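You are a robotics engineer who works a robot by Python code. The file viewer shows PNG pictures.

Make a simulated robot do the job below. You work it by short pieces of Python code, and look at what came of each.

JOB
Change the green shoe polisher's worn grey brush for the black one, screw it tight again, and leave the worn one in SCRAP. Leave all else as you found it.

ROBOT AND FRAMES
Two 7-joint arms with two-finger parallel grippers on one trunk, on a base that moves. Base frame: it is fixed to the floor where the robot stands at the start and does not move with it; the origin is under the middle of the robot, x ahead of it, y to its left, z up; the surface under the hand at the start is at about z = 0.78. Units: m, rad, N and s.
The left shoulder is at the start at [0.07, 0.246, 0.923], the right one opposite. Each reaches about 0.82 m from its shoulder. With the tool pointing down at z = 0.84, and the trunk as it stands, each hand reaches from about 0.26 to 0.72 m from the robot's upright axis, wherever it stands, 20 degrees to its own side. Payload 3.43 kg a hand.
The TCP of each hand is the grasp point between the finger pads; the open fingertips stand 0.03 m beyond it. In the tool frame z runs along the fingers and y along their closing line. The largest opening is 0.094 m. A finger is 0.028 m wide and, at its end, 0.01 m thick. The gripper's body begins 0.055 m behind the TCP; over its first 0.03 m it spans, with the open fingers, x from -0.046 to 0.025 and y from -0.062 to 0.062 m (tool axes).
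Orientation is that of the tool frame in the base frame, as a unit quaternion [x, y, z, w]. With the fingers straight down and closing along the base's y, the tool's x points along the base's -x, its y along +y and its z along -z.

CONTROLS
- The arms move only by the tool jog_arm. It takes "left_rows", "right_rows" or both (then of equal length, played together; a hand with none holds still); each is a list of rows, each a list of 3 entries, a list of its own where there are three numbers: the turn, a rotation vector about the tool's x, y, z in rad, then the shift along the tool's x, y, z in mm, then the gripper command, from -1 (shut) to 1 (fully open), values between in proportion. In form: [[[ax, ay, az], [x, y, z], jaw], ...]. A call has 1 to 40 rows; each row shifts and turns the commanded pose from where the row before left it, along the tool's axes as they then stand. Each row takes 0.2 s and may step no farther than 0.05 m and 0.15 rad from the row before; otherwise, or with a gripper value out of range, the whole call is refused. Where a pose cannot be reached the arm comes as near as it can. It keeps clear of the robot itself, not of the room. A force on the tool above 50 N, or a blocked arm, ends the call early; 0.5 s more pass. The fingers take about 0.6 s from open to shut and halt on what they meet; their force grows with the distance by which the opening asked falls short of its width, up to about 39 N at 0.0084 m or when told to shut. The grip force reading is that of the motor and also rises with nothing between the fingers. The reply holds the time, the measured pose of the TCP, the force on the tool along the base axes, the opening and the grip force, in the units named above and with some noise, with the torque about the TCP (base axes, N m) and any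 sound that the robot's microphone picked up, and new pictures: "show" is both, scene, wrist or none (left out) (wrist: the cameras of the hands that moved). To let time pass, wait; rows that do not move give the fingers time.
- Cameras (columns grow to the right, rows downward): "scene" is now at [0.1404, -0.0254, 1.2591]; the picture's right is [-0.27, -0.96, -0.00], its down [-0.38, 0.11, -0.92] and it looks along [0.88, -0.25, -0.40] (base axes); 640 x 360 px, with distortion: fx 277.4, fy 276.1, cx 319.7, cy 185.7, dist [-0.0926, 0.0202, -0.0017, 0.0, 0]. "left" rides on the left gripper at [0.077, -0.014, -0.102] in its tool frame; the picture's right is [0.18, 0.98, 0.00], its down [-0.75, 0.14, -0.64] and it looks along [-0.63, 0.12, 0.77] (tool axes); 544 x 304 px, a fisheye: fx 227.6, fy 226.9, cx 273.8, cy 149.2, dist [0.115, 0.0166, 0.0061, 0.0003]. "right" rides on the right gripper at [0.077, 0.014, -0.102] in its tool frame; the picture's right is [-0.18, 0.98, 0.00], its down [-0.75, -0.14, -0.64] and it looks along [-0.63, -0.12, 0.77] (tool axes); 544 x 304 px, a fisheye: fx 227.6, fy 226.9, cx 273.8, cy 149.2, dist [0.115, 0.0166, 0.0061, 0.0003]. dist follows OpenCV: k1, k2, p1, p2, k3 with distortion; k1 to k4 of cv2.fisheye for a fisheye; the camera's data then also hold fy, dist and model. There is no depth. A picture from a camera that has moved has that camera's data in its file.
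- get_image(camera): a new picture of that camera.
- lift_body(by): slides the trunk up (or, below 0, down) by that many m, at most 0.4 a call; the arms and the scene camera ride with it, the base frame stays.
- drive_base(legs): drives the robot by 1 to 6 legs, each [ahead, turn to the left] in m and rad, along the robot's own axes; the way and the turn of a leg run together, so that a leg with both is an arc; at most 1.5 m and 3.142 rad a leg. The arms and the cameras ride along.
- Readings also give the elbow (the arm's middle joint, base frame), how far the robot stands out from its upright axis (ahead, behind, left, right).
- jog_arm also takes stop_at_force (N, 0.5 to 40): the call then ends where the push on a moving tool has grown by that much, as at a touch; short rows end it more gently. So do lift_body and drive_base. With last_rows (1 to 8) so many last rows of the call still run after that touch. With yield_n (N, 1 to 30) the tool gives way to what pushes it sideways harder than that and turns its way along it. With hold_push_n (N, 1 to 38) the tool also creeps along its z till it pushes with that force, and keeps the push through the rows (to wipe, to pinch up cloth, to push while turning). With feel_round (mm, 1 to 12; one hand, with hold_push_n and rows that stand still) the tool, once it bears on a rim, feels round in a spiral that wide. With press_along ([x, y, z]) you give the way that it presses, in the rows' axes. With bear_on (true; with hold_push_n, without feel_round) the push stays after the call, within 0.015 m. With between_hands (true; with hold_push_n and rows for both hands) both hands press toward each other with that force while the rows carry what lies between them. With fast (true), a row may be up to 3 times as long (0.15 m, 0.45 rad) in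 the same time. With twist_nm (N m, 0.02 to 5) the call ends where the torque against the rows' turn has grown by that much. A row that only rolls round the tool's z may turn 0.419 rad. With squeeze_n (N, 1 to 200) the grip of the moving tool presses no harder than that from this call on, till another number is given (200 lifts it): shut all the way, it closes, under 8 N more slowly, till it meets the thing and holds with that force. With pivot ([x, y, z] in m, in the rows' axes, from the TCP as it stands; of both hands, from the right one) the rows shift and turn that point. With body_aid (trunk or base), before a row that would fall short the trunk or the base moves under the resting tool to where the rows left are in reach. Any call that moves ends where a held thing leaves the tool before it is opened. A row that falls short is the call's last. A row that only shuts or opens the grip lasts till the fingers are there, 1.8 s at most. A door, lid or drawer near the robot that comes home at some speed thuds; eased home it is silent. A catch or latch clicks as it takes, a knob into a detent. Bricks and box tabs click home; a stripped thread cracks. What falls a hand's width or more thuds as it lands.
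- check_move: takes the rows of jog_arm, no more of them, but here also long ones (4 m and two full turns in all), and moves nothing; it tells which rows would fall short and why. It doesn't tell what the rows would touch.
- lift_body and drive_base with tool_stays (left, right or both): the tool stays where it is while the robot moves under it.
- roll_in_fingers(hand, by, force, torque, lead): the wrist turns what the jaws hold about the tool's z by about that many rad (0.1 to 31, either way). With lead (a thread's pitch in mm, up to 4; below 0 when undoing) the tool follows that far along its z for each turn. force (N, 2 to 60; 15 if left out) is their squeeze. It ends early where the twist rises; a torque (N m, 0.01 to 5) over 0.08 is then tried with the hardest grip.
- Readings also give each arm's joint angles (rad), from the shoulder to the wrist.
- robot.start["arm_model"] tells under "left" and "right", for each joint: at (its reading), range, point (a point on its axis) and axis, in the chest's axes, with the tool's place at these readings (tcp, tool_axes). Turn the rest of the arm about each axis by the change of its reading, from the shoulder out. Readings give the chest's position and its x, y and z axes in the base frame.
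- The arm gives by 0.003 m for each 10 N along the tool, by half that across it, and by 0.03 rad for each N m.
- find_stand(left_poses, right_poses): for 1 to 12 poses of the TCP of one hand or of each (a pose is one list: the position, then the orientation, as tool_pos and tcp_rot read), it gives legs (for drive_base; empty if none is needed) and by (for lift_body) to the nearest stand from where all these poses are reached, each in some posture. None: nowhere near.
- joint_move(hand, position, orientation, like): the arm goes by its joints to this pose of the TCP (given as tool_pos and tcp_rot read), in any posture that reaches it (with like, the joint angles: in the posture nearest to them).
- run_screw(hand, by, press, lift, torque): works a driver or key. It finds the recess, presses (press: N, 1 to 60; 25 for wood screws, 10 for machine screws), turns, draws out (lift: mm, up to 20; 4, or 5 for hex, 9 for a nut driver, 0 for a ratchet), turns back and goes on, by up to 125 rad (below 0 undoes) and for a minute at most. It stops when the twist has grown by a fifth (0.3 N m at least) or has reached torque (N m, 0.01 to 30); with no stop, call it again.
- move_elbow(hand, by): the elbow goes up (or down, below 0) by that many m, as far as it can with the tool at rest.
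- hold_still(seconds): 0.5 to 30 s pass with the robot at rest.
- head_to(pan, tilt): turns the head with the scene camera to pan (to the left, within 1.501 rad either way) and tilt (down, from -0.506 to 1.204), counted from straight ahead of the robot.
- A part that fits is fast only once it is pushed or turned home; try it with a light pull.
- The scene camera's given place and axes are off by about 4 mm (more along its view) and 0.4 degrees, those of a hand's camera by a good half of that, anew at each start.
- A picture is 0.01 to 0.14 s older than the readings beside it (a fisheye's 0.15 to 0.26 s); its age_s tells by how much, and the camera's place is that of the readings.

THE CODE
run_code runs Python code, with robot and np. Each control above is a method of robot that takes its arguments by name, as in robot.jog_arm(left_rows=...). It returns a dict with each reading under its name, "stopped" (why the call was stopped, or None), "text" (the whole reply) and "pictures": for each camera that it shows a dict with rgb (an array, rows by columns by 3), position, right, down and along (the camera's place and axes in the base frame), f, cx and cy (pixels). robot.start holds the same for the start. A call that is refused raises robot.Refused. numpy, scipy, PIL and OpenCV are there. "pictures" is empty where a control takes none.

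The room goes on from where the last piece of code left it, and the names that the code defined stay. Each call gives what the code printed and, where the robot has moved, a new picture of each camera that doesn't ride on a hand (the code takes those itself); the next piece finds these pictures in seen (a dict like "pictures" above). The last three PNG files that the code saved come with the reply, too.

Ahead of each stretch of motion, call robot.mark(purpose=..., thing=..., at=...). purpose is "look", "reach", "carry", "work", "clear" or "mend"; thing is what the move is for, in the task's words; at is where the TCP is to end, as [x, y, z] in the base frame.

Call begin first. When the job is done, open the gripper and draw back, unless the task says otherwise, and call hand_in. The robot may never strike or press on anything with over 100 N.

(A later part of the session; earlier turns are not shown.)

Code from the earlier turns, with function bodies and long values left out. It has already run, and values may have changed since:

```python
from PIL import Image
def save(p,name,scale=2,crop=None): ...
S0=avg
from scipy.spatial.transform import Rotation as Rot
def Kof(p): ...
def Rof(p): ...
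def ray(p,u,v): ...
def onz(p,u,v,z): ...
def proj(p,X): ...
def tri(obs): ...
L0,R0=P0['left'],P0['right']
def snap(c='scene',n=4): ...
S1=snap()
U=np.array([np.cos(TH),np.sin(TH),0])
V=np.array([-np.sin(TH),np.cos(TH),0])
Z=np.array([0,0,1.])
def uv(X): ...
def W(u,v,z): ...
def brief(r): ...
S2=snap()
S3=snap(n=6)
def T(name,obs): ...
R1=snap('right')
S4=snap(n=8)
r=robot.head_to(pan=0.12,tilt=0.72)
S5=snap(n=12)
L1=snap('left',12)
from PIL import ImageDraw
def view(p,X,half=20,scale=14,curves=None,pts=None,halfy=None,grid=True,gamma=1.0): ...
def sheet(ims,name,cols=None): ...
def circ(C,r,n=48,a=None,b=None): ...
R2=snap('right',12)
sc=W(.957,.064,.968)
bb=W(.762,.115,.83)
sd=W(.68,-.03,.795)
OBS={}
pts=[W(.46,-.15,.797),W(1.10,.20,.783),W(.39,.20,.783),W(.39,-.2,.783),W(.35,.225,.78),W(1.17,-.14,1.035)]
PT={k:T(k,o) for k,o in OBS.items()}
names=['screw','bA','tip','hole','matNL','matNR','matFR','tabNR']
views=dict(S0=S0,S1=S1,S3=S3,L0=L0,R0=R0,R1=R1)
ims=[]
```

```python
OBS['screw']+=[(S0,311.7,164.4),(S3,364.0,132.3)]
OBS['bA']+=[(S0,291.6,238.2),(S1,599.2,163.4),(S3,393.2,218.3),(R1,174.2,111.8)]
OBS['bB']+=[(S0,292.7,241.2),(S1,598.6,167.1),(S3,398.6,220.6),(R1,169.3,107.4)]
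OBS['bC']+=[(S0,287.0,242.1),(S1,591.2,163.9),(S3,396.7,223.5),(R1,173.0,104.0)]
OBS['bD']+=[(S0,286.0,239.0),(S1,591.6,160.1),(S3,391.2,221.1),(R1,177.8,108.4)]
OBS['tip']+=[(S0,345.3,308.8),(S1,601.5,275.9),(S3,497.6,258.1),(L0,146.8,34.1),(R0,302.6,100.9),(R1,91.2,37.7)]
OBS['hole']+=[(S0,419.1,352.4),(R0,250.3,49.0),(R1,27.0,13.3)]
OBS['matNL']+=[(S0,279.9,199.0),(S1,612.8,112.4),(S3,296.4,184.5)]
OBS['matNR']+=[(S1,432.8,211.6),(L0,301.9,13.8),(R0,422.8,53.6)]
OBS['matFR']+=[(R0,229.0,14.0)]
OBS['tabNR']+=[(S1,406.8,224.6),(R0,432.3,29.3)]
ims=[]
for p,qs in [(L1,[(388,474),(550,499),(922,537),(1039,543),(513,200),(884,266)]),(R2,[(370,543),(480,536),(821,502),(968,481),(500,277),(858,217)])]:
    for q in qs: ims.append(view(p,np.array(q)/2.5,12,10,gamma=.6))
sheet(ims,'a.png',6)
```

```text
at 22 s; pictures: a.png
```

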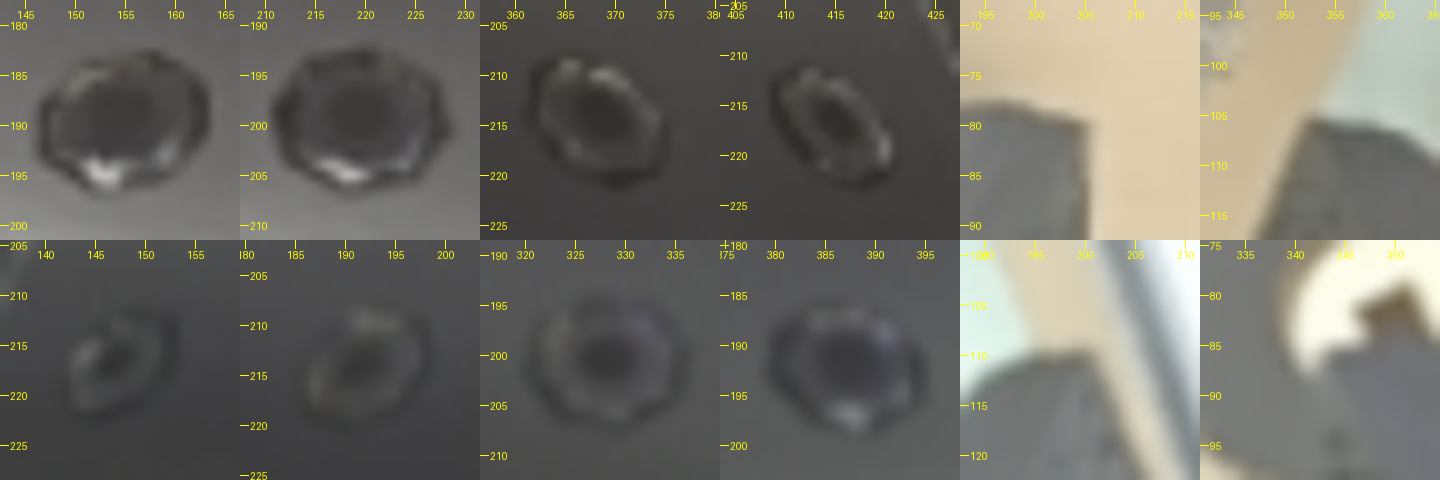

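```python
for i in range(3):
    g=robot.get_image(camera='left'); print(g.keys()); print(g['text']); print({k:v for k,v in g['pictures']['left'].items() if k in('position','right','down','along')})
print(r['left_tool_pos'],r['left_tcp_rot'],r['right_tool_pos'],r['right_tcp_rot'])
c=robot.check_move(left_rows=[[[0,0,0],[0,0,10],1]]); print(c)
```

```text
dict_keys(['stopped', 'text', 'taken', 'pictures'])
taken
{'position': array([ 0.9033, -0.0816,  1.2303]), 'right': array([ 0.993 , -0.1185,  0.0001]), 'down': array([-0.091 , -0.7618,  0.6415]), 'along': array([-0.0758, -0.637 , -0.7671])}
dict_keys(['stopped', 'text', 'taken', 'pictures'])
taken
{'position': array([ 0.9033, -0.0816,  1.2303]), 'right': array([ 0.993 , -0.1185,  0.0001]), 'down': array([-0.091 , -0.7618,  0.6415]), 'along': array([-0.0758, -0.637 , -0.7671])}
dict_keys(['stopped', 'text', 'taken', 'pictures'])
taken
{'position': array([ 0.9033, -0.0816,  1.2303]), 'right': array([ 0.993 , -0.1185,  0.0001]), 'down': array([-0.091 , -0.7618,  0.6415]), 'along': array([-0.0758, -0.637 , -0.7671])}
[0.893, -0.1593, 1.1276] [0.807, 0.591, 0.0, 0.0] [0.6693, 0.0444, 1.1527] [0.806, 0.592, 0.001, 0.001]
{'stopped': None, 'text': 'every row is in reach', 'every row is in reach': '', 'pictures': {}}
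at 22 s; pictures: scene
```

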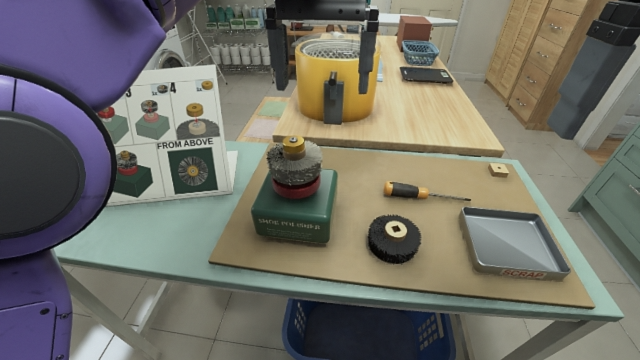

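```python
from scipy.optimize import least_squares
for p in [S0,S1,S2,S3,S4,S5]: p['cam']='scene'
for p in [L0,L1]: p['cam']='left'
for p in [R0,R1,R2]: p['cam']='right'
def Rq(q): return Rot.from_quat(q).as_matrix()
HE={'left':[],'right':[]}
def addHE(h,p,rd):
    R=Rq(rd[h+'_tcp_rot']);t=np.array(rd[h+'_tool_pos'])
    HE[h].append((R.T@(p['position']-t),R.T@Rof(p)))
def getHE(h):
    return np.mean([a for a,b in HE[h]],0),Rot.from_matrix([b for a,b in HE[h]]).mean().as_matrix()
addHE('left',L0,robot.start);addHE('right',R0,robot.start);addHE('left',L1,r);addHE('right',R2,r)
for h in HE: print([a for a,b in HE[h]],getHE(h))
def toolview(p):
    t,R=getHE(p['cam']);q=dict(p);q.update(position=t,right=R[:,0],down=R[:,1],along=R[:,2]);return q
CAL={c:np.zeros(6) for c in ['scene','left','right']}
def cor(p,cal=None):
    c=(cal or CAL)[p['cam']];R=Rof(p);q=dict(p);R2_=R@Rot.from_rotvec(c[3:]).as_matrix()
    q.update(position=p['position']+R@c[:3],right=R2_[:,0],down=R2_[:,1],along=R2_[:,2]);return q
GF={'left':[(154.6,189.0),(219.3,199.0),(368.5,214.5),(414.7,216.8),(205.6,79.7),(352.3,105.2)],
    'right':[(147.3,216.9),(191.8,214.1),(328.0,200.3),(387.0,191.8),(200.9,109.4),(342.0,85.3)]}
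def BA(verbose=True):
    names=list(OBS); cams=list(CAL)
    x0=np.concatenate([np.concatenate([CAL[c] for c in cams]),[.025,.04,-.065,.025,.025,-.065,.01,.047,.03]]+[tri(OBS[n])[0] for n in names])
    tv={'left':toolview(L1),'right':toolview(R2)}
    def res(x,show=False):
        cal={c:x[6*i:6*i+6] for i,c in enumerate(cams)};out=[]
        for c in cams:
            s=np.array([.003,.003,.005,.005,.005,.005])*(1 if c=='scene' else .6); out+=list(cal[c]/s)
        g=x[18:27].reshape(3,3);m=np.array([1,-1,1])
        G=np.array([g[0]*m,g[1]*m,g[1],g[0],g[2]*m,g[2]])
        out+=[(g[2,1]-.047)/.0005,(g[2,2]-.03)/.001]
        for h in GF:
            e=proj(cor(tv[h],cal),G)-np.array(GF[h]); out+=list(e.ravel()/.5)
            if show: print(h,e.round(1).tolist())
        cache={}
        for i,n in enumerate(names):
            X=x[27+3*i:30+3*i];es=[]
            for p,u,v in OBS[n]:
                if id(p) not in cache: cache[id(p)]=cor(p,cal)
                e=proj(cache[id(p)],X)[0]-[u,v]; out+=list(e/.35);es.append(e.round(1).tolist())
            if show: print(n,uv(X),es if verbose else np.abs(es).max())
        return np.array(out)
    s=least_squares(res,x0,loss='soft_l1',x_scale=.001); res(s.x,True)
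    sd=np.sqrt(np.diag(np.linalg.inv(s.jac.T@s.jac)))
    for i,c in enumerate(cams): CAL[c]=s.x[6*i:6*i+6]; print(c,CAL[c],sd[6*i:6*i+6])
    print(s.x[18:27].reshape(3,3),'sd first pt',sd[27:30])
    for i,n in enumerate(names): PT[n]=s.x[27+3*i:30+3*i]
BA()
```

```text
[array([ 0.0747, -0.0147, -0.1019]), array([ 0.0772, -0.0136, -0.1027])] (array([ 0.0759, -0.0142, -0.1023]), array([[ 0.1853, -0.7535, -0.6308],
       [ 0.9827,  0.1424,  0.1187],
       [ 0.0004, -0.6419,  0.7668]]))
[array([ 0.0757,  0.0153, -0.1011]), array([ 0.0781,  0.0137, -0.1019])] (array([ 0.0769,  0.0145, -0.1015]), array([[-0.1837, -0.7541, -0.6306],
       [ 0.983 , -0.14  , -0.1189],
       [ 0.0014, -0.6417,  0.767 ]]))
left [[-0.2, 0.1], [0.1, 0.1], [-0.0, -0.1], [0.1, 0.2], [0.1, -0.3], [0.1, -0.1]]
right [[0.2, -0.4], [-0.0, -0.1], [0.1, 0.1], [-0.1, 0.0], [0.1, -0.0], [-0.1, 0.7]]
screw [0.9552 0.0629 0.9857] [[-0.5, 0.3], [0.2, 0.1], [-0.7, 0.1], [0.2, 0.0], [0.1, -0.3], [0.1, 0.2]]
bA [0.7695 0.1112 0.8362] [[-0.3, 0.1], [-0.1, -0.1], [-0.1, 0.5], [-0.6, 0.0], [-0.3, -0.3], [-0.0, 0.1], [-0.6, -0.2]]
bB [0.7565 0.1058 0.8363] [[-0.1, 0.1], [0.1, 0.3], [0.1, 0.3], [-0.2, -0.2], [-0.1, -0.0], [0.1, -0.1], [-0.3, -0.2]]
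bC [0.7506 0.1189 0.8367] [[0.1, -0.1], [0.3, 0.1], [0.2, -0.2], [0.9, 0.3], [0.3, -0.1], [-0.1, -0.0], [-0.1, 0.0], [-0.1, -0.2]]
bD [0.7635 0.1247 0.8366] [[0.1, -0.4], [0.0, -0.3], [0.1, 0.1], [0.8, -0.0], [-0.2, 0.3], [-0.2, -0.2], [-0.3, 0.4], [-0.2, -0.1]]
tip [ 0.5661 -0.0257  0.7964] [[0.1, -0.1], [0.1, 0.1], [0.1, 0.4], [0.9, 0.4], [-0.2, -0.0], [-0.7, -0.6], [-0.2, 0.1], [0.0, -1.1], [-0.7, 0.0], [-0.5, 0.1]]
neck [ 0.667  -0.0275  0.8038] [[0.5, -0.1], [0.3, -0.3], [1.0, 0.1], [0.1, -0.4]]
hole [ 0.4582 -0.1501  0.8062] [[0.1, -0.1], [0.3, 0.1], [0.3, -0.0], [0.9, 0.1], [-0.5, -0.2], [-0.6, -0.2], [-0.1, -0.3]]
matNL [1.1085 0.1967 0.7887] [[-0.1, 0.3], [-1.0, 0.0], [0.3, -0.1], [0.4, -0.1], [-0.0, 0.1], [0.0, -0.7]]
matNR [0.4115 0.2205 0.7898] [[0.0, 0.2], [0.2, 0.5], [-0.2, 0.1], [0.1, -0.3], [-0.4, -0.8], [-0.4, 0.3]]
matFR [ 0.398  -0.196   0.7898] [[0.2, 0.1], [0.1, 0.2], [-0.3, -0.2], [0.9, 0.2], [-0.3, 0.1]]
tabFR [ 0.3591 -0.2383  0.7774] [[0.3, 0.2], [0.1, 0.2], [-0.0, 0.0], [2.2, 1.7]]
tabNR [0.3573 0.2277 0.7768] [[0.9, -0.1], [0.2, -0.0], [0.5, -0.1], [0.0, 0.0], [-0.7, 0.1]]
scene [ 0.002  -0.0044 -0.0023  0.0016 -0.0013  0.0015] [0.0007 0.0012 0.0009 0.0013 0.0011 0.0008]
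left [-0.0029  0.0006  0.003  -0.0045  0.0002 -0.0017] [0.0003 0.0009 0.0012 0.002  0.0011 0.0012]
right [ 0.0011  0.0002 -0.0035 -0.0017 -0.0006 -0.0014] [0.0003 0.0009 0.0012 0.0016 0.0009 0.0008]
[[ 0.0229  0.0396 -0.0638]
 [ 0.0229  0.0218 -0.0638]
 [ 0.0126  0.0477  0.0296]] sd first pt [0.0006 0.0007 0.0015]
at 22 s; pictures: none, as the robot has not moved
```

```python
for i in range(3):
    r=robot.hold_still(seconds=0.5)
    for h in ['left','right']:
        p=robot.get_image(camera=h)['pictures'][h]; addHE(h,p,r); print(h,r[h+'_tool_pos'],r[h+'_tcp_rot'],p['position'],p['along'],HE[h][-1][0])
    p=robot.get_image(camera='scene')['pictures']['scene'];print(p['position'],p['along'],r['chest position'],r['robot x, y, heading'])
print(S5['position'],S5['along'])
print({k:v for k,v in robot.start['pictures']['scene'].items() if k!='rgb'}, robot.start['pictures'].keys())
```

```text
left [0.893, -0.1593, 1.1276] [0.807, 0.591, 0.0, 0.0] [ 0.9032 -0.0815  1.2303] [-0.0759 -0.637  -0.7671] [ 0.0773 -0.0138 -0.1027]
right [0.6693, 0.0445, 1.1527] [0.806, 0.592, 0.001, 0.001] [0.7055 0.1149 1.2547] [-0.3003 -0.5684 -0.766 ] [ 0.078   0.0138 -0.1019]
[0.9618 0.188  1.2309] [-0.1362 -0.738  -0.6609] [0.9923, 0.3199, 0.9228] [0.9918, 0.3162, -1.875]
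left [0.893, -0.1593, 1.1276] [0.807, 0.591, 0.0, 0.0] [ 0.9032 -0.0815  1.2303] [-0.0759 -0.637  -0.7671] [ 0.0773 -0.0138 -0.1027]
right [0.6693, 0.0445, 1.1527] [0.806, 0.592, 0.001, 0.001] [0.7055 0.1149 1.2547] [-0.3003 -0.5684 -0.766 ] [ 0.078   0.0138 -0.1019]
[0.9618 0.188  1.2309] [-0.1362 -0.738  -0.6609] [0.9923, 0.3199, 0.9228] [0.9918, 0.3162, -1.875]
left [0.893, -0.1593, 1.1276] [0.807, 0.591, 0.0, 0.0] [ 0.9033 -0.0815  1.2303] [-0.0759 -0.637  -0.7671] [ 0.0773 -0.0137 -0.1027]
right [0.6693, 0.0444, 1.1527] [0.806, 0.592, 0.001, 0.001] [0.7055 0.1149 1.2547] [-0.3003 -0.5684 -0.766 ] [ 0.0781  0.0137 -0.1019]
[0.9618 0.188  1.2309] [-0.1362 -0.738  -0.6609] [0.9923, 0.3199, 0.9228] [0.9918, 0.3162, -1.875]
[0.9618 0.1879 1.2309] [-0.1363 -0.7381 -0.6608]
{'position': array([ 0.1404, -0.0254,  1.2591]), 'right': array([-0.2694, -0.963 , -0.0001]), 'down': array([-0.3829,  0.1072, -0.9175]), 'along': array([ 0.8836, -0.2472, -0.3976]), 'f': 277.4, 'cx': 319.7, 'cy': 185.7, 'fy': 276.1, 'dist': array([-0.0926,  0.0202, -0.0017,  0.    ,  0.    ]), 'model': 'radial', 'age_s': 0.032} dict_keys(['scene', 'right', 'left'])
at 23 s; pictures: scene
```

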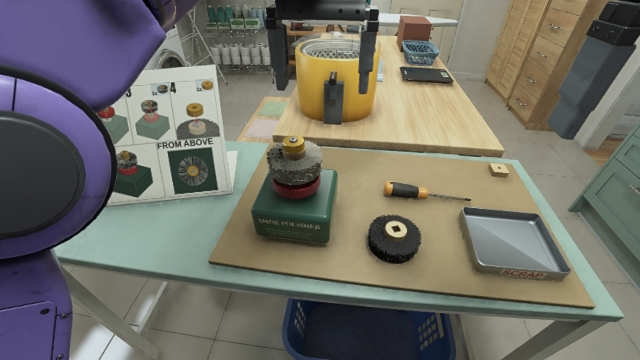

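```python
AM=robot.start['arm_model']
def fk(h,q):
    m=AM[h];R=np.eye(3);t=np.zeros(3);pts=[]
    for i in range(7):
        a=np.array(m['axis'][i]);a/=np.linalg.norm(a);p=np.array(m['point'][i])
        pts.append(R@p+t)
        Ri=Rot.from_rotvec(a*(q[i]-m['at'][i])).as_matrix()
        t=t+R@(p-Ri@p);R=R@Ri
    return R@np.array(m['tcp'])+t,R@np.array(m['tool_axes']).T,np.array(pts)
def chest(rd,dz=0): return np.array(rd['chest position'])+Z*dz,np.array(rd['chest axes']).T
def ik(h,q0,X,R,ch,it=60):
    q=np.array(q0,float);c,C=ch;Xc=C.T@(X-c);Rc=C.T@R;lim=np.array(AM[h]['range'])
    for _ in range(it):
        x,Rr,_p=fk(h,q);e=np.r_[Xc-x,.3*Rot.from_matrix(Rc@Rr.T).as_rotvec()]
        if np.linalg.norm(e)<1e-4:break
        J=np.zeros((6,7))
        for j in range(7):
            dq=q.copy();dq[j]+=1e-4;x2,R2_,_p=fk(h,dq);J[:,j]=np.r_[x2-x,.3*Rot.from_matrix(R2_@Rr.T).as_rotvec()]/1e-4
        w=np.clip(np.minimum(q-lim[:,0],lim[:,1]-q),.15,1);Jw=J*w
        q=np.clip(q+np.clip(w*(Jw.T@np.linalg.solve(Jw@Jw.T+1e-5*np.eye(6),e)),-.2,.2),lim[:,0],lim[:,1])
    return q,np.linalg.norm(e),(C@fk(h,q)[2].T).T+c
def frame(x,z):
    z=z/np.linalg.norm(z);x=x-z*(x@z);x=x/np.linalg.norm(x);return np.stack([x,np.cross(z,x),z],1)
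def pose(rd,h): return np.array(rd[h+'_tool_pos']),Rq(rd[h+'_tcp_rot'])
def simpath(h,rd,wps,dz=0):
    q=rd[h+'_joint angles'];X,R=pose(rd,h);X=X+Z*dz;ch=chest(rd,dz)
    for X2,R2_ in wps:
        rv=Rot.from_matrix(R.T@R2_).as_rotvec()
        for s in np.linspace(0,1,12)[1:]:
            q,e,pts=ik(h,q,X+(X2-X)*s,R@Rot.from_rotvec(rv*s).as_matrix(),ch)
        print(uv(X2),q.round(2),round(e,4),'elbow',uv(pts[3]).round(2));X,R=X2,R2_
Rpick=frame(U,-Z);Rhor=frame(Z,U);Rdown=frame(V,-Z)
simpath('right',r,[(W(.68,-.028,.82),Rpick),(W(.68,-.028,.9),Rpick),(W(.94,.063,1.13),Rhor),(W(.94,.063,.967),Rhor),(W(.88,.063,1.0),Rhor),(W(.955,.063,1.06),Rpick),(W(.955,.063,.98),Rpick),(W(.53,.11,.86),Rpick),(W(.76,.115,.85),Rpick)],.2)
simpath('left',r,[(W(.955,.063,1.27),Rdown),(W(.955,.063,1.16),Rdown),(W(1.15,.2,1.22),Rdown)],.2)
SP=PT['screw']*[1,1,0]
cv=[circ(SP+Z*.9805,.019),circ(SP+Z*.9665,.020),circ(SP+Z*.952,.020),circ(SP+Z*.952,.048),circ(SP+Z*.921,.048),circ(SP+Z*.884,.047)]
sheet([view(cor(p),SP+Z*.94,42,8,curves=cv) for p in [S3,S5,L1,R2]],'a.png',2)
BB=np.mean([PT[k] for k in['bA','bB','bC','bD']],0);print(uv(BB))
B0=BB*[1,1,0]
cv=[circ(BB,.020),circ(B0+Z*.8215,.020),circ(B0+Z*.8215,.05),circ(B0+Z*.79,.05)]
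sheet([view(cor(p),B0+Z*.82,36,9,curves=cv) for p in [S3,S5,S0,S4]],'b.png',2)
```

```text
[ 0.68  -0.028  0.82 ] [ 1.31  0.41  1.69  1.02 -1.24 -1.75  2.71] 0.0 elbow [0.52 0.26 1.05]
[ 0.68  -0.028  0.9  ] [ 1.51  0.46  1.58  1.1  -1.03 -1.85  2.8 ] 0.0001 elbow [0.5  0.26 1.11]
[0.94  0.063 1.13 ] [ 1.07  0.37  2.26  1.55 -0.76 -0.91  2.44] 0.0 elbow [0.52 0.28 1.01]
[0.94  0.063 0.967] [ 0.76  0.31  2.28  1.42 -0.73 -0.98  2.07] 0.0 elbow [0.54 0.32 0.93]
[0.88  0.063 1.   ] [ 0.79  0.49  2.3   1.54 -0.6  -1.02  2.12] 0.0001 elbow [0.49 0.33 0.95]
[0.955 0.063 1.06 ] [ 2.14 -0.28  0.96  0.82 -0.09 -1.79  3.  ] 0.0 elbow [0.71 0.29 1.26]
[0.955 0.063 0.98 ] [ 2.02 -0.25  0.96  0.93 -0.29 -1.59  2.98] 0.0001 elbow [0.7  0.28 1.23]
[0.53 0.11 0.86] [ 1.7   1.14  1.21  1.81 -1.11 -1.58  2.7 ] 0.0001 elbow [0.35 0.38 1.13]
[0.76  0.115 0.85 ] [ 2.07  0.3   0.74  1.74 -0.81 -1.05  2.91] 0.0 elbow [0.54 0.27 1.24]
[0.955 0.063 1.27 ] [ 2.64 -0.08  0.39  0.86  0.67 -2.23  1.16] 0.0001 elbow [1.06 0.36 1.36]
[0.955 0.063 1.16 ] [ 2.69 -0.05  0.36  1.28  0.41 -1.71  0.89] 0.0 elbow [1.07 0.38 1.37]
[1.15 0.2  1.22] [ 2.97  0.92  0.72  1.79  0.03 -2.3   1.46] 0.0001 elbow [1.32 0.47 1.31]
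[0.76   0.1152 0.8364]
at 23 s; pictures: a.png, b.png
```

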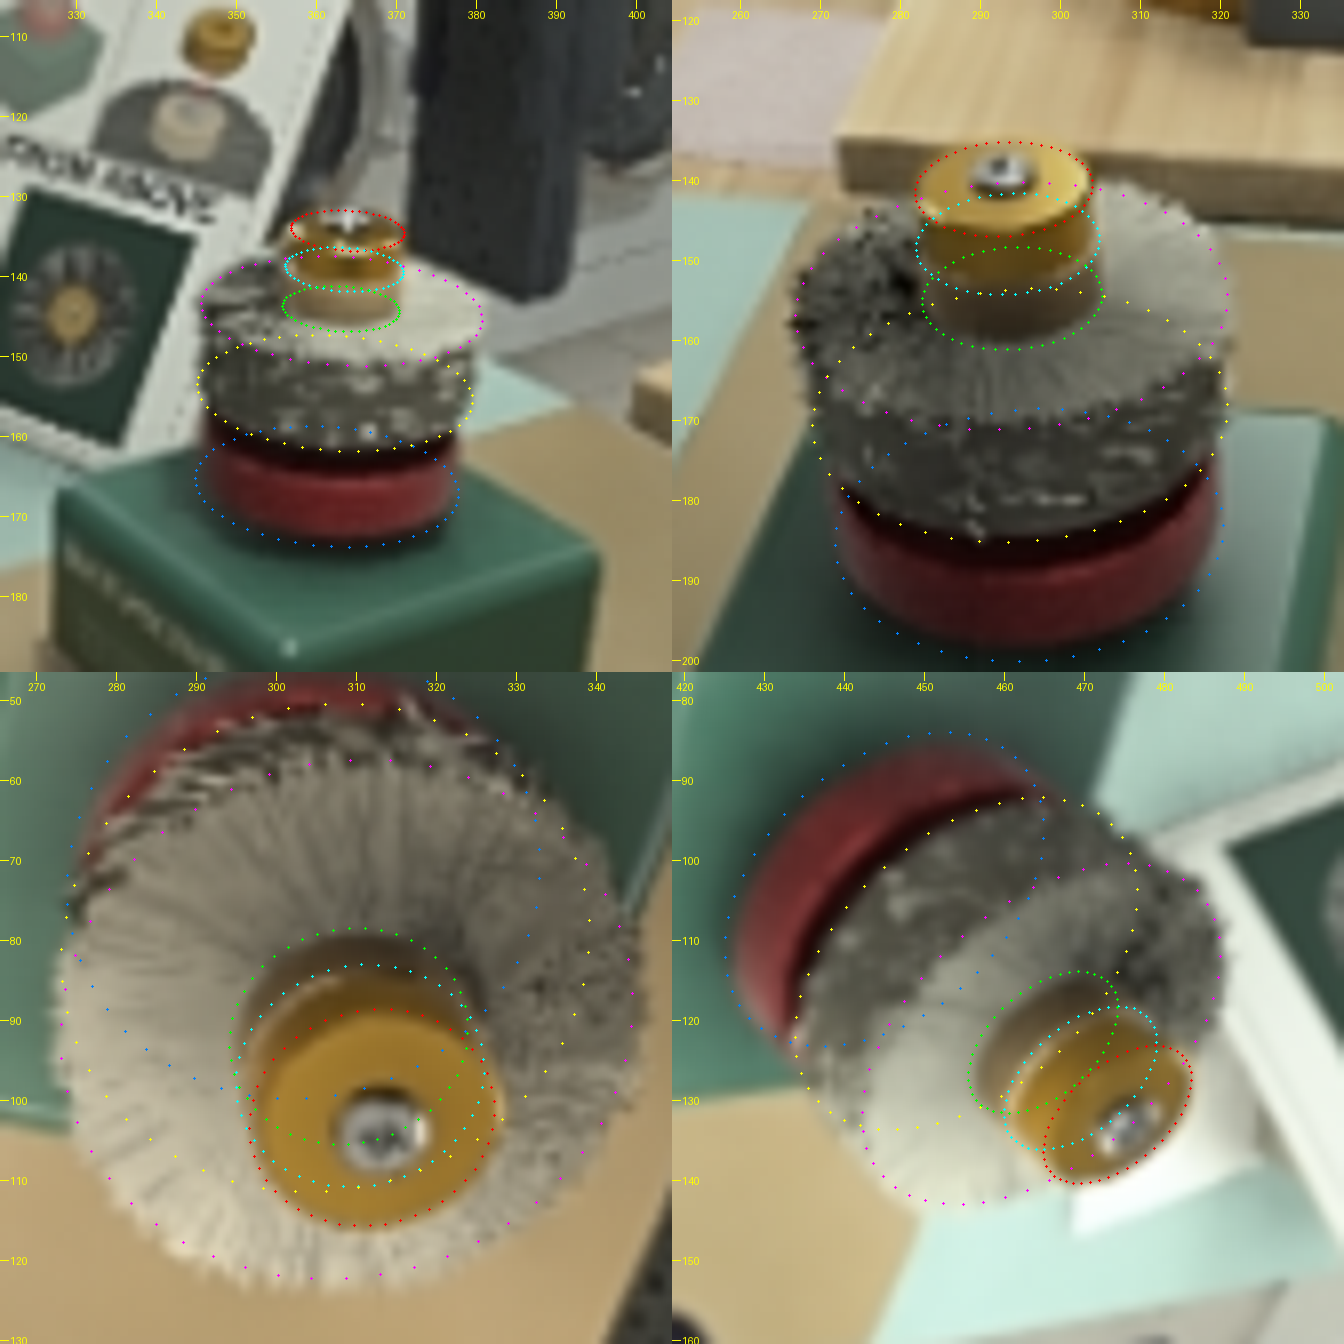

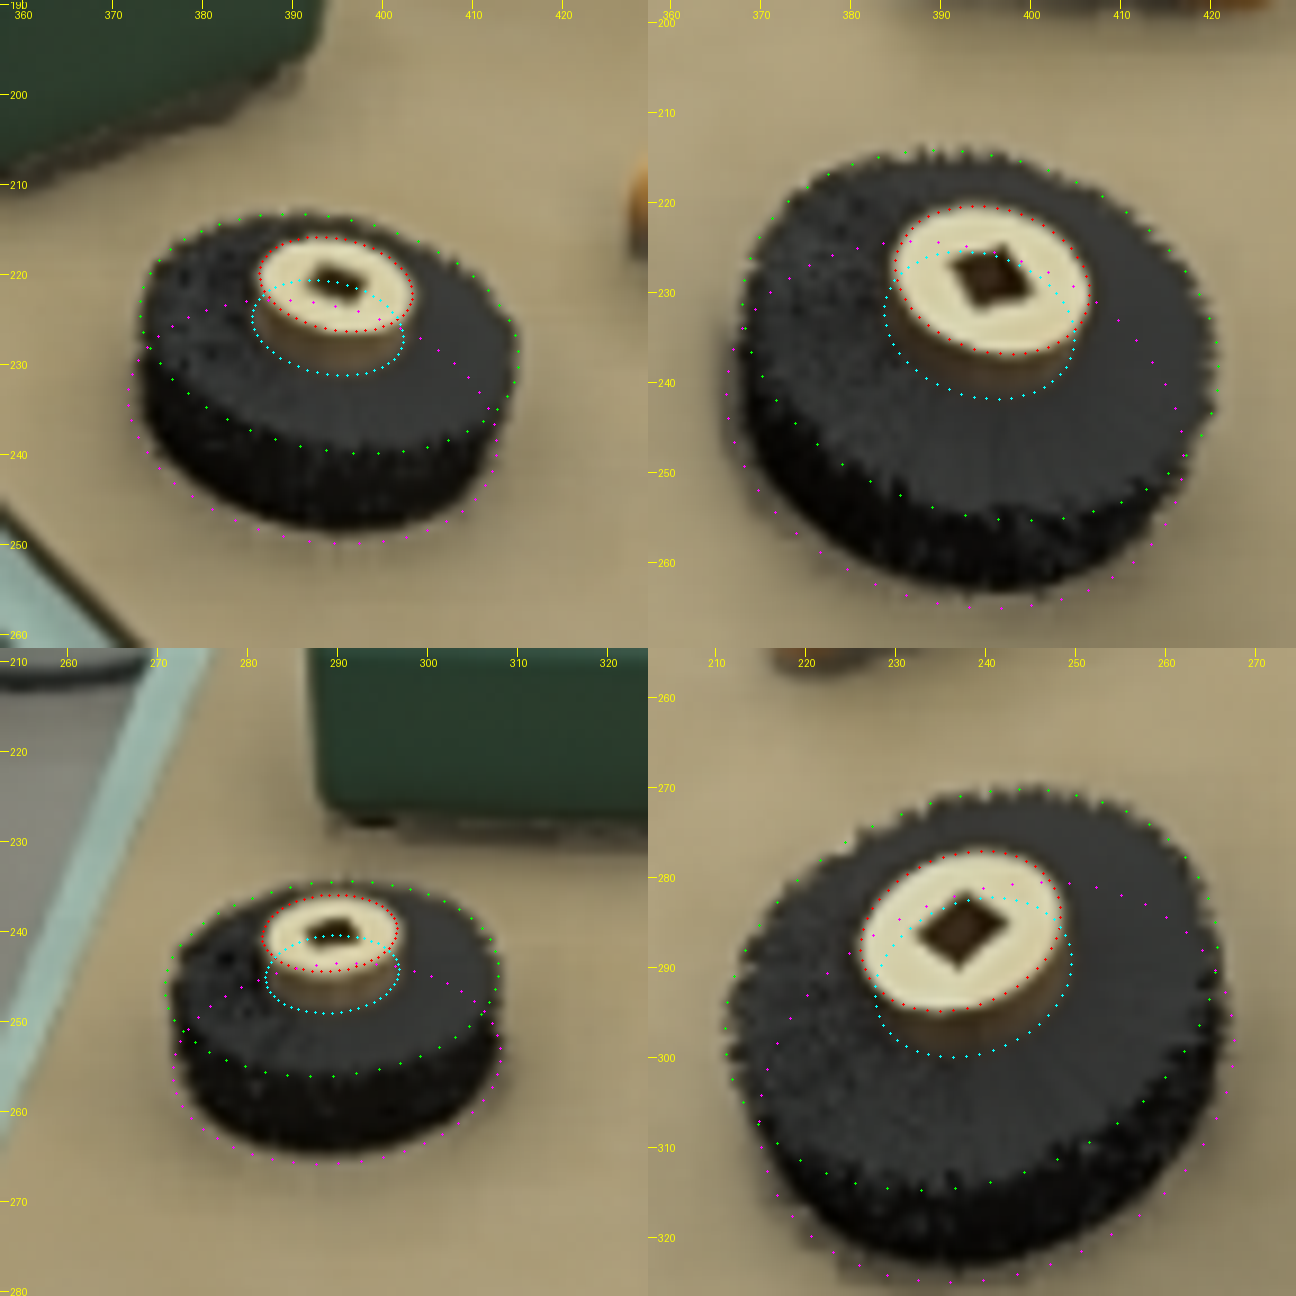

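```python
from scipy.spatial.transform import Slerp
from scipy.ndimage import gaussian_filter1d
JAW={'left':1.0,'right':1.0}
def jw(w): return float(np.clip(w/0.094*2-1,-1,1))
def dense(X0,R0_,wps,vmax,wmax,blend):
    Xs=[X0]+[np.array(w[0],float) for w in wps];Rs=Rot.from_matrix([R0_]+[w[1] for w in wps])
    d=[max(np.linalg.norm(Xs[i+1]-Xs[i])/(wps[i][2] if len(wps[i])>2 else vmax),(Rs[i].inv()*Rs[i+1]).magnitude()/wmax,1e-3) for i in range(len(wps))]
    s=np.r_[0,np.cumsum(d)];ss=np.linspace(0,s[-1],600)
    X=np.stack([np.interp(ss,s,[x[k] for x in Xs]) for k in range(3)],1);Q=Slerp(s,Rs)(np.clip(ss,0,s[-1])).as_quat()
    for i in range(1,len(Q)):
        if Q[i]@Q[i-1]<0:Q[i]*=-1
    A=np.c_[X,Q]
    if blend>0 and len(wps)>1:
        pad=np.r_[2*A[0]-A[:0:-1],A,2*A[-1]-A[-2::-1]]
        A=gaussian_filter1d(pad,min(blend/s[-1]*600,140),axis=0)[599:1199]
    return A,s[-1]
def ease(n,ramp):
    v=np.minimum(np.minimum((np.arange(n)+.7)/ramp,(n-np.arange(n)-.3)/ramp),1);return np.cumsum(v)/v.sum(),v.sum()/v.max()
def mkrows(specs,vmax=.04,wmax=.13,blend=.7,ramp=2.5,nmin=2):
    D={h:dense(*sp.get('start',pose(r,h)),sp['wps'],vmax,wmax,blend) for h,sp in specs.items()}
    S=max(d[1] for d in D.values());n=nmin
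    while ease(n,ramp)[1]<S:n+=1
    f=ease(n,ramp)[0];out={}
    for h,sp in specs.items():
        A=D[h][0];X,R=sp.get('start',pose(r,h));rows=[];j0=JAW[h];j1=sp.get('jaw',None);j1=j0 if j1 is None else j1
        a0,a1=sp.get('jawspan',(0,.6))
        for a in f:
            P=np.array([np.interp(a*599,np.arange(600),A[:,k]) for k in range(7)]);R2_=Rq(P[3:])
            j=j0+(j1-j0)*np.clip((a-a0)/max(a1-a0,1e-6),0,1)
            rows.append([Rot.from_matrix(R.T@R2_).as_rotvec().round(5).tolist(),(R.T@(P[:3]-X)*1000).round(3).tolist(),round(float(j),4)]);X,R=P[:3],R2_
        out[h+'_rows']=rows
    return out
STD=set(robot.start.keys())
def rep(rd,hs=('left','right')):
    print('t',rd['t'],'stopped:',rd['stopped'],{k:v for k,v in rd.items() if k not in STD},'chest z',rd['chest position'][2])
    for h in hs:
        X,R=pose(rd,h);print(' ',h,uv(X),'x',uv(R[:,0]).round(3),'z',uv(R[:,2]).round(3),'F',uv(np.array(rd[h+'_ft_force'])).round(1),'M',uv(np.array(rd[h+'_wrist_torque'])).round(2),'w',rd[h+'_gripper_width'],'g',rd[h+'_grip_force'],'\n     q',rd[h+'_joint angles'],'elbow',uv(np.array(rd[h+'_elbow'])).round(2))
def run(rows,**kw):
    global r
    r=robot.jog_arm(**rows,**kw)
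    for k,v in rows.items(): JAW[k[:-5]]=v[-1][2]
    rep(r,[k[:-5] for k in rows]);return r
def go(h,wps,jaw=None,jawspan=(0,.6),vmax=.04,wmax=.13,blend=.7,nmin=2,check=True,**kw):
    rows=mkrows({h:dict(wps=wps,jaw=jaw,jawspan=jawspan)},vmax,wmax,blend,nmin=nmin)
    if check:
        c=robot.check_move(**rows)
        if 'every row is in reach' not in c['text']: print('NOT MOVED',c['text']); raise RuntimeError('reach')
    return run(rows,**kw)
def grip(h,jaw,n=1,**kw): return run({h+'_rows':[[[0,0,0],[0,0,0],jaw]]*n},**kw)
def mark(p,t,X): robot.mark(purpose=p,thing=t,at=[round(float(x),4) for x in X])
def shot(c,n=4):
    p=snap(c,n);p['cam']=c;p['rd']=r
    if c!='scene':
        X,R=pose(r,c);p['he']=R.T@(p['position']-X)
    return p
TIP0,NECK0=PT['tip'].copy(),PT['neck'].copy()
ax=(NECK0-TIP0);ax/=np.linalg.norm(ax);print(uv(ax))
G=NECK0+ax*.013
mark('reach','the screwdriver',G*[1,1,0]+Z*.823)
r=robot.lift_body(by=0.22,tool_stays='right');rep(r)
Rpick=frame(ax*[1,1,0],-Z)
go('right',[(G*[1,1,0]+Z*.96+V*.03,Rpick),(G*[1,1,0]+Z*.885,Rpick)],jaw=jw(.055))
R3=shot('right');print(R3['he']);save(R3,'a.png',2.5)
```

```text
[ 0.9972 -0.0171  0.0725]
t 27.1 stopped: None {} chest z 1.1426
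  left [0.8983 0.1108 1.3474] x [0.007 1.    0.   ] z [ 0.  0. -1.] F [-0.2 -0.7  0.1] M [-0.02  0.03  0.03] w 0.094 g 0.0 
     q [2.665, -0.145, 0.557, 0.702, 0.887, -2.56, 1.538] elbow [1.04 0.38 1.39]
  right [0.627  0.2407 1.153 ] x [0.004 1.    0.   ] z [ 0.003  0.    -1.   ] F [-0.  -0.2 -0.4] M [0.   0.   0.03] w 0.0941 g 0.0 
     q [2.428, 1.117, 1.302, 2.149, -0.178, -2.246, 1.854] elbow [0.36 0.42 1.25]
t 31.0 stopped: None {"right joints allow a turn about the tool's z of": [1.047, -5.76]} chest z 1.1423
  right [ 0.6792 -0.0276  0.8862] x [ 1.    -0.013 -0.003] z [-0.003 -0.005 -1.   ] F [ 0.1 -0.5 -0.3] M [-0.03  0.    0.01] w 0.055 g 0.1 
     q [1.749, 0.375, 1.018, 1.091, -0.764, -1.457, 2.604] elbow [0.53 0.25 1.18]
[ 0.0769  0.0133 -0.1021]
at 31 s; pictures: scene, a.png
```

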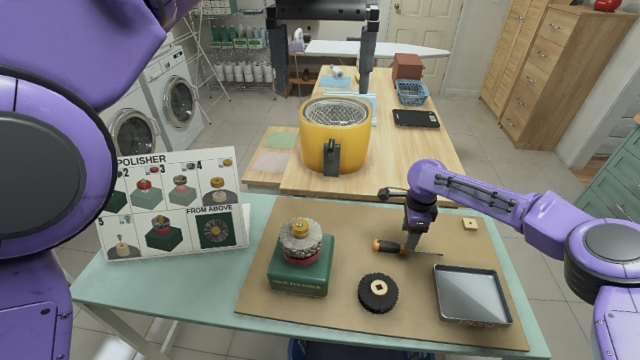

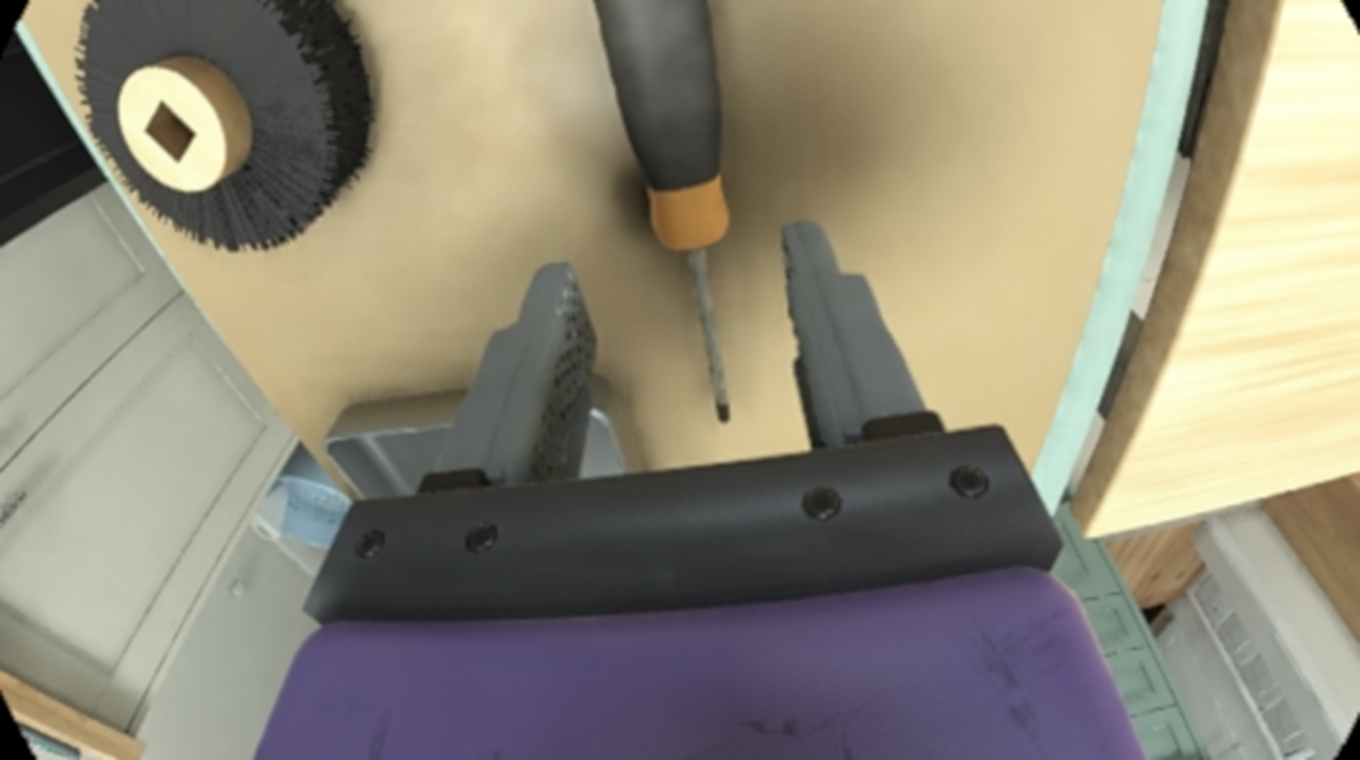

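```python
S6=shot('scene',6);L2=shot('left',6)
def dprof(tip,ax,side):
    pr=[(0,.0),(.101,.003),(.105,.0115),(.125,.0115),(.15,.015),(.17,.0155),(.19,.0155),(.205,.012),(.208,0)]
    s=np.linspace(0,.208,70);rr=np.interp(s,*zip(*pr))
    return np.r_[tip+np.outer(s,ax)+np.outer(rr,side),tip+np.outer(s,ax)-np.outer(rr,side)]
def dview(p,tip,ax,X,half,scale,halfy=None,**k):
    c=cor(p);side=np.cross(ax,tip+ax*.13-c['position']);side/=np.linalg.norm(side)
    return view(c,X,half,scale,curves=[dprof(tip,ax,side)],pts=[tip,tip+ax*.101],halfy=halfy,**k)
sheet([dview(R3,TIP0,ax,np.array([270,90]),50,6,90),view(cor(R3),BB,30,12,pts=[PT[k] for k in ['bA','bB','bC','bD']])],'a.png')
sheet([dview(p,TIP0,ax,NECK0,55,12,24) for p in [S5,S3]],'b.png',1)
save(S6,'c.png',8,(95,140,255,270))
```

```text
at 31 s; pictures: a.png, b.png, c.png
```

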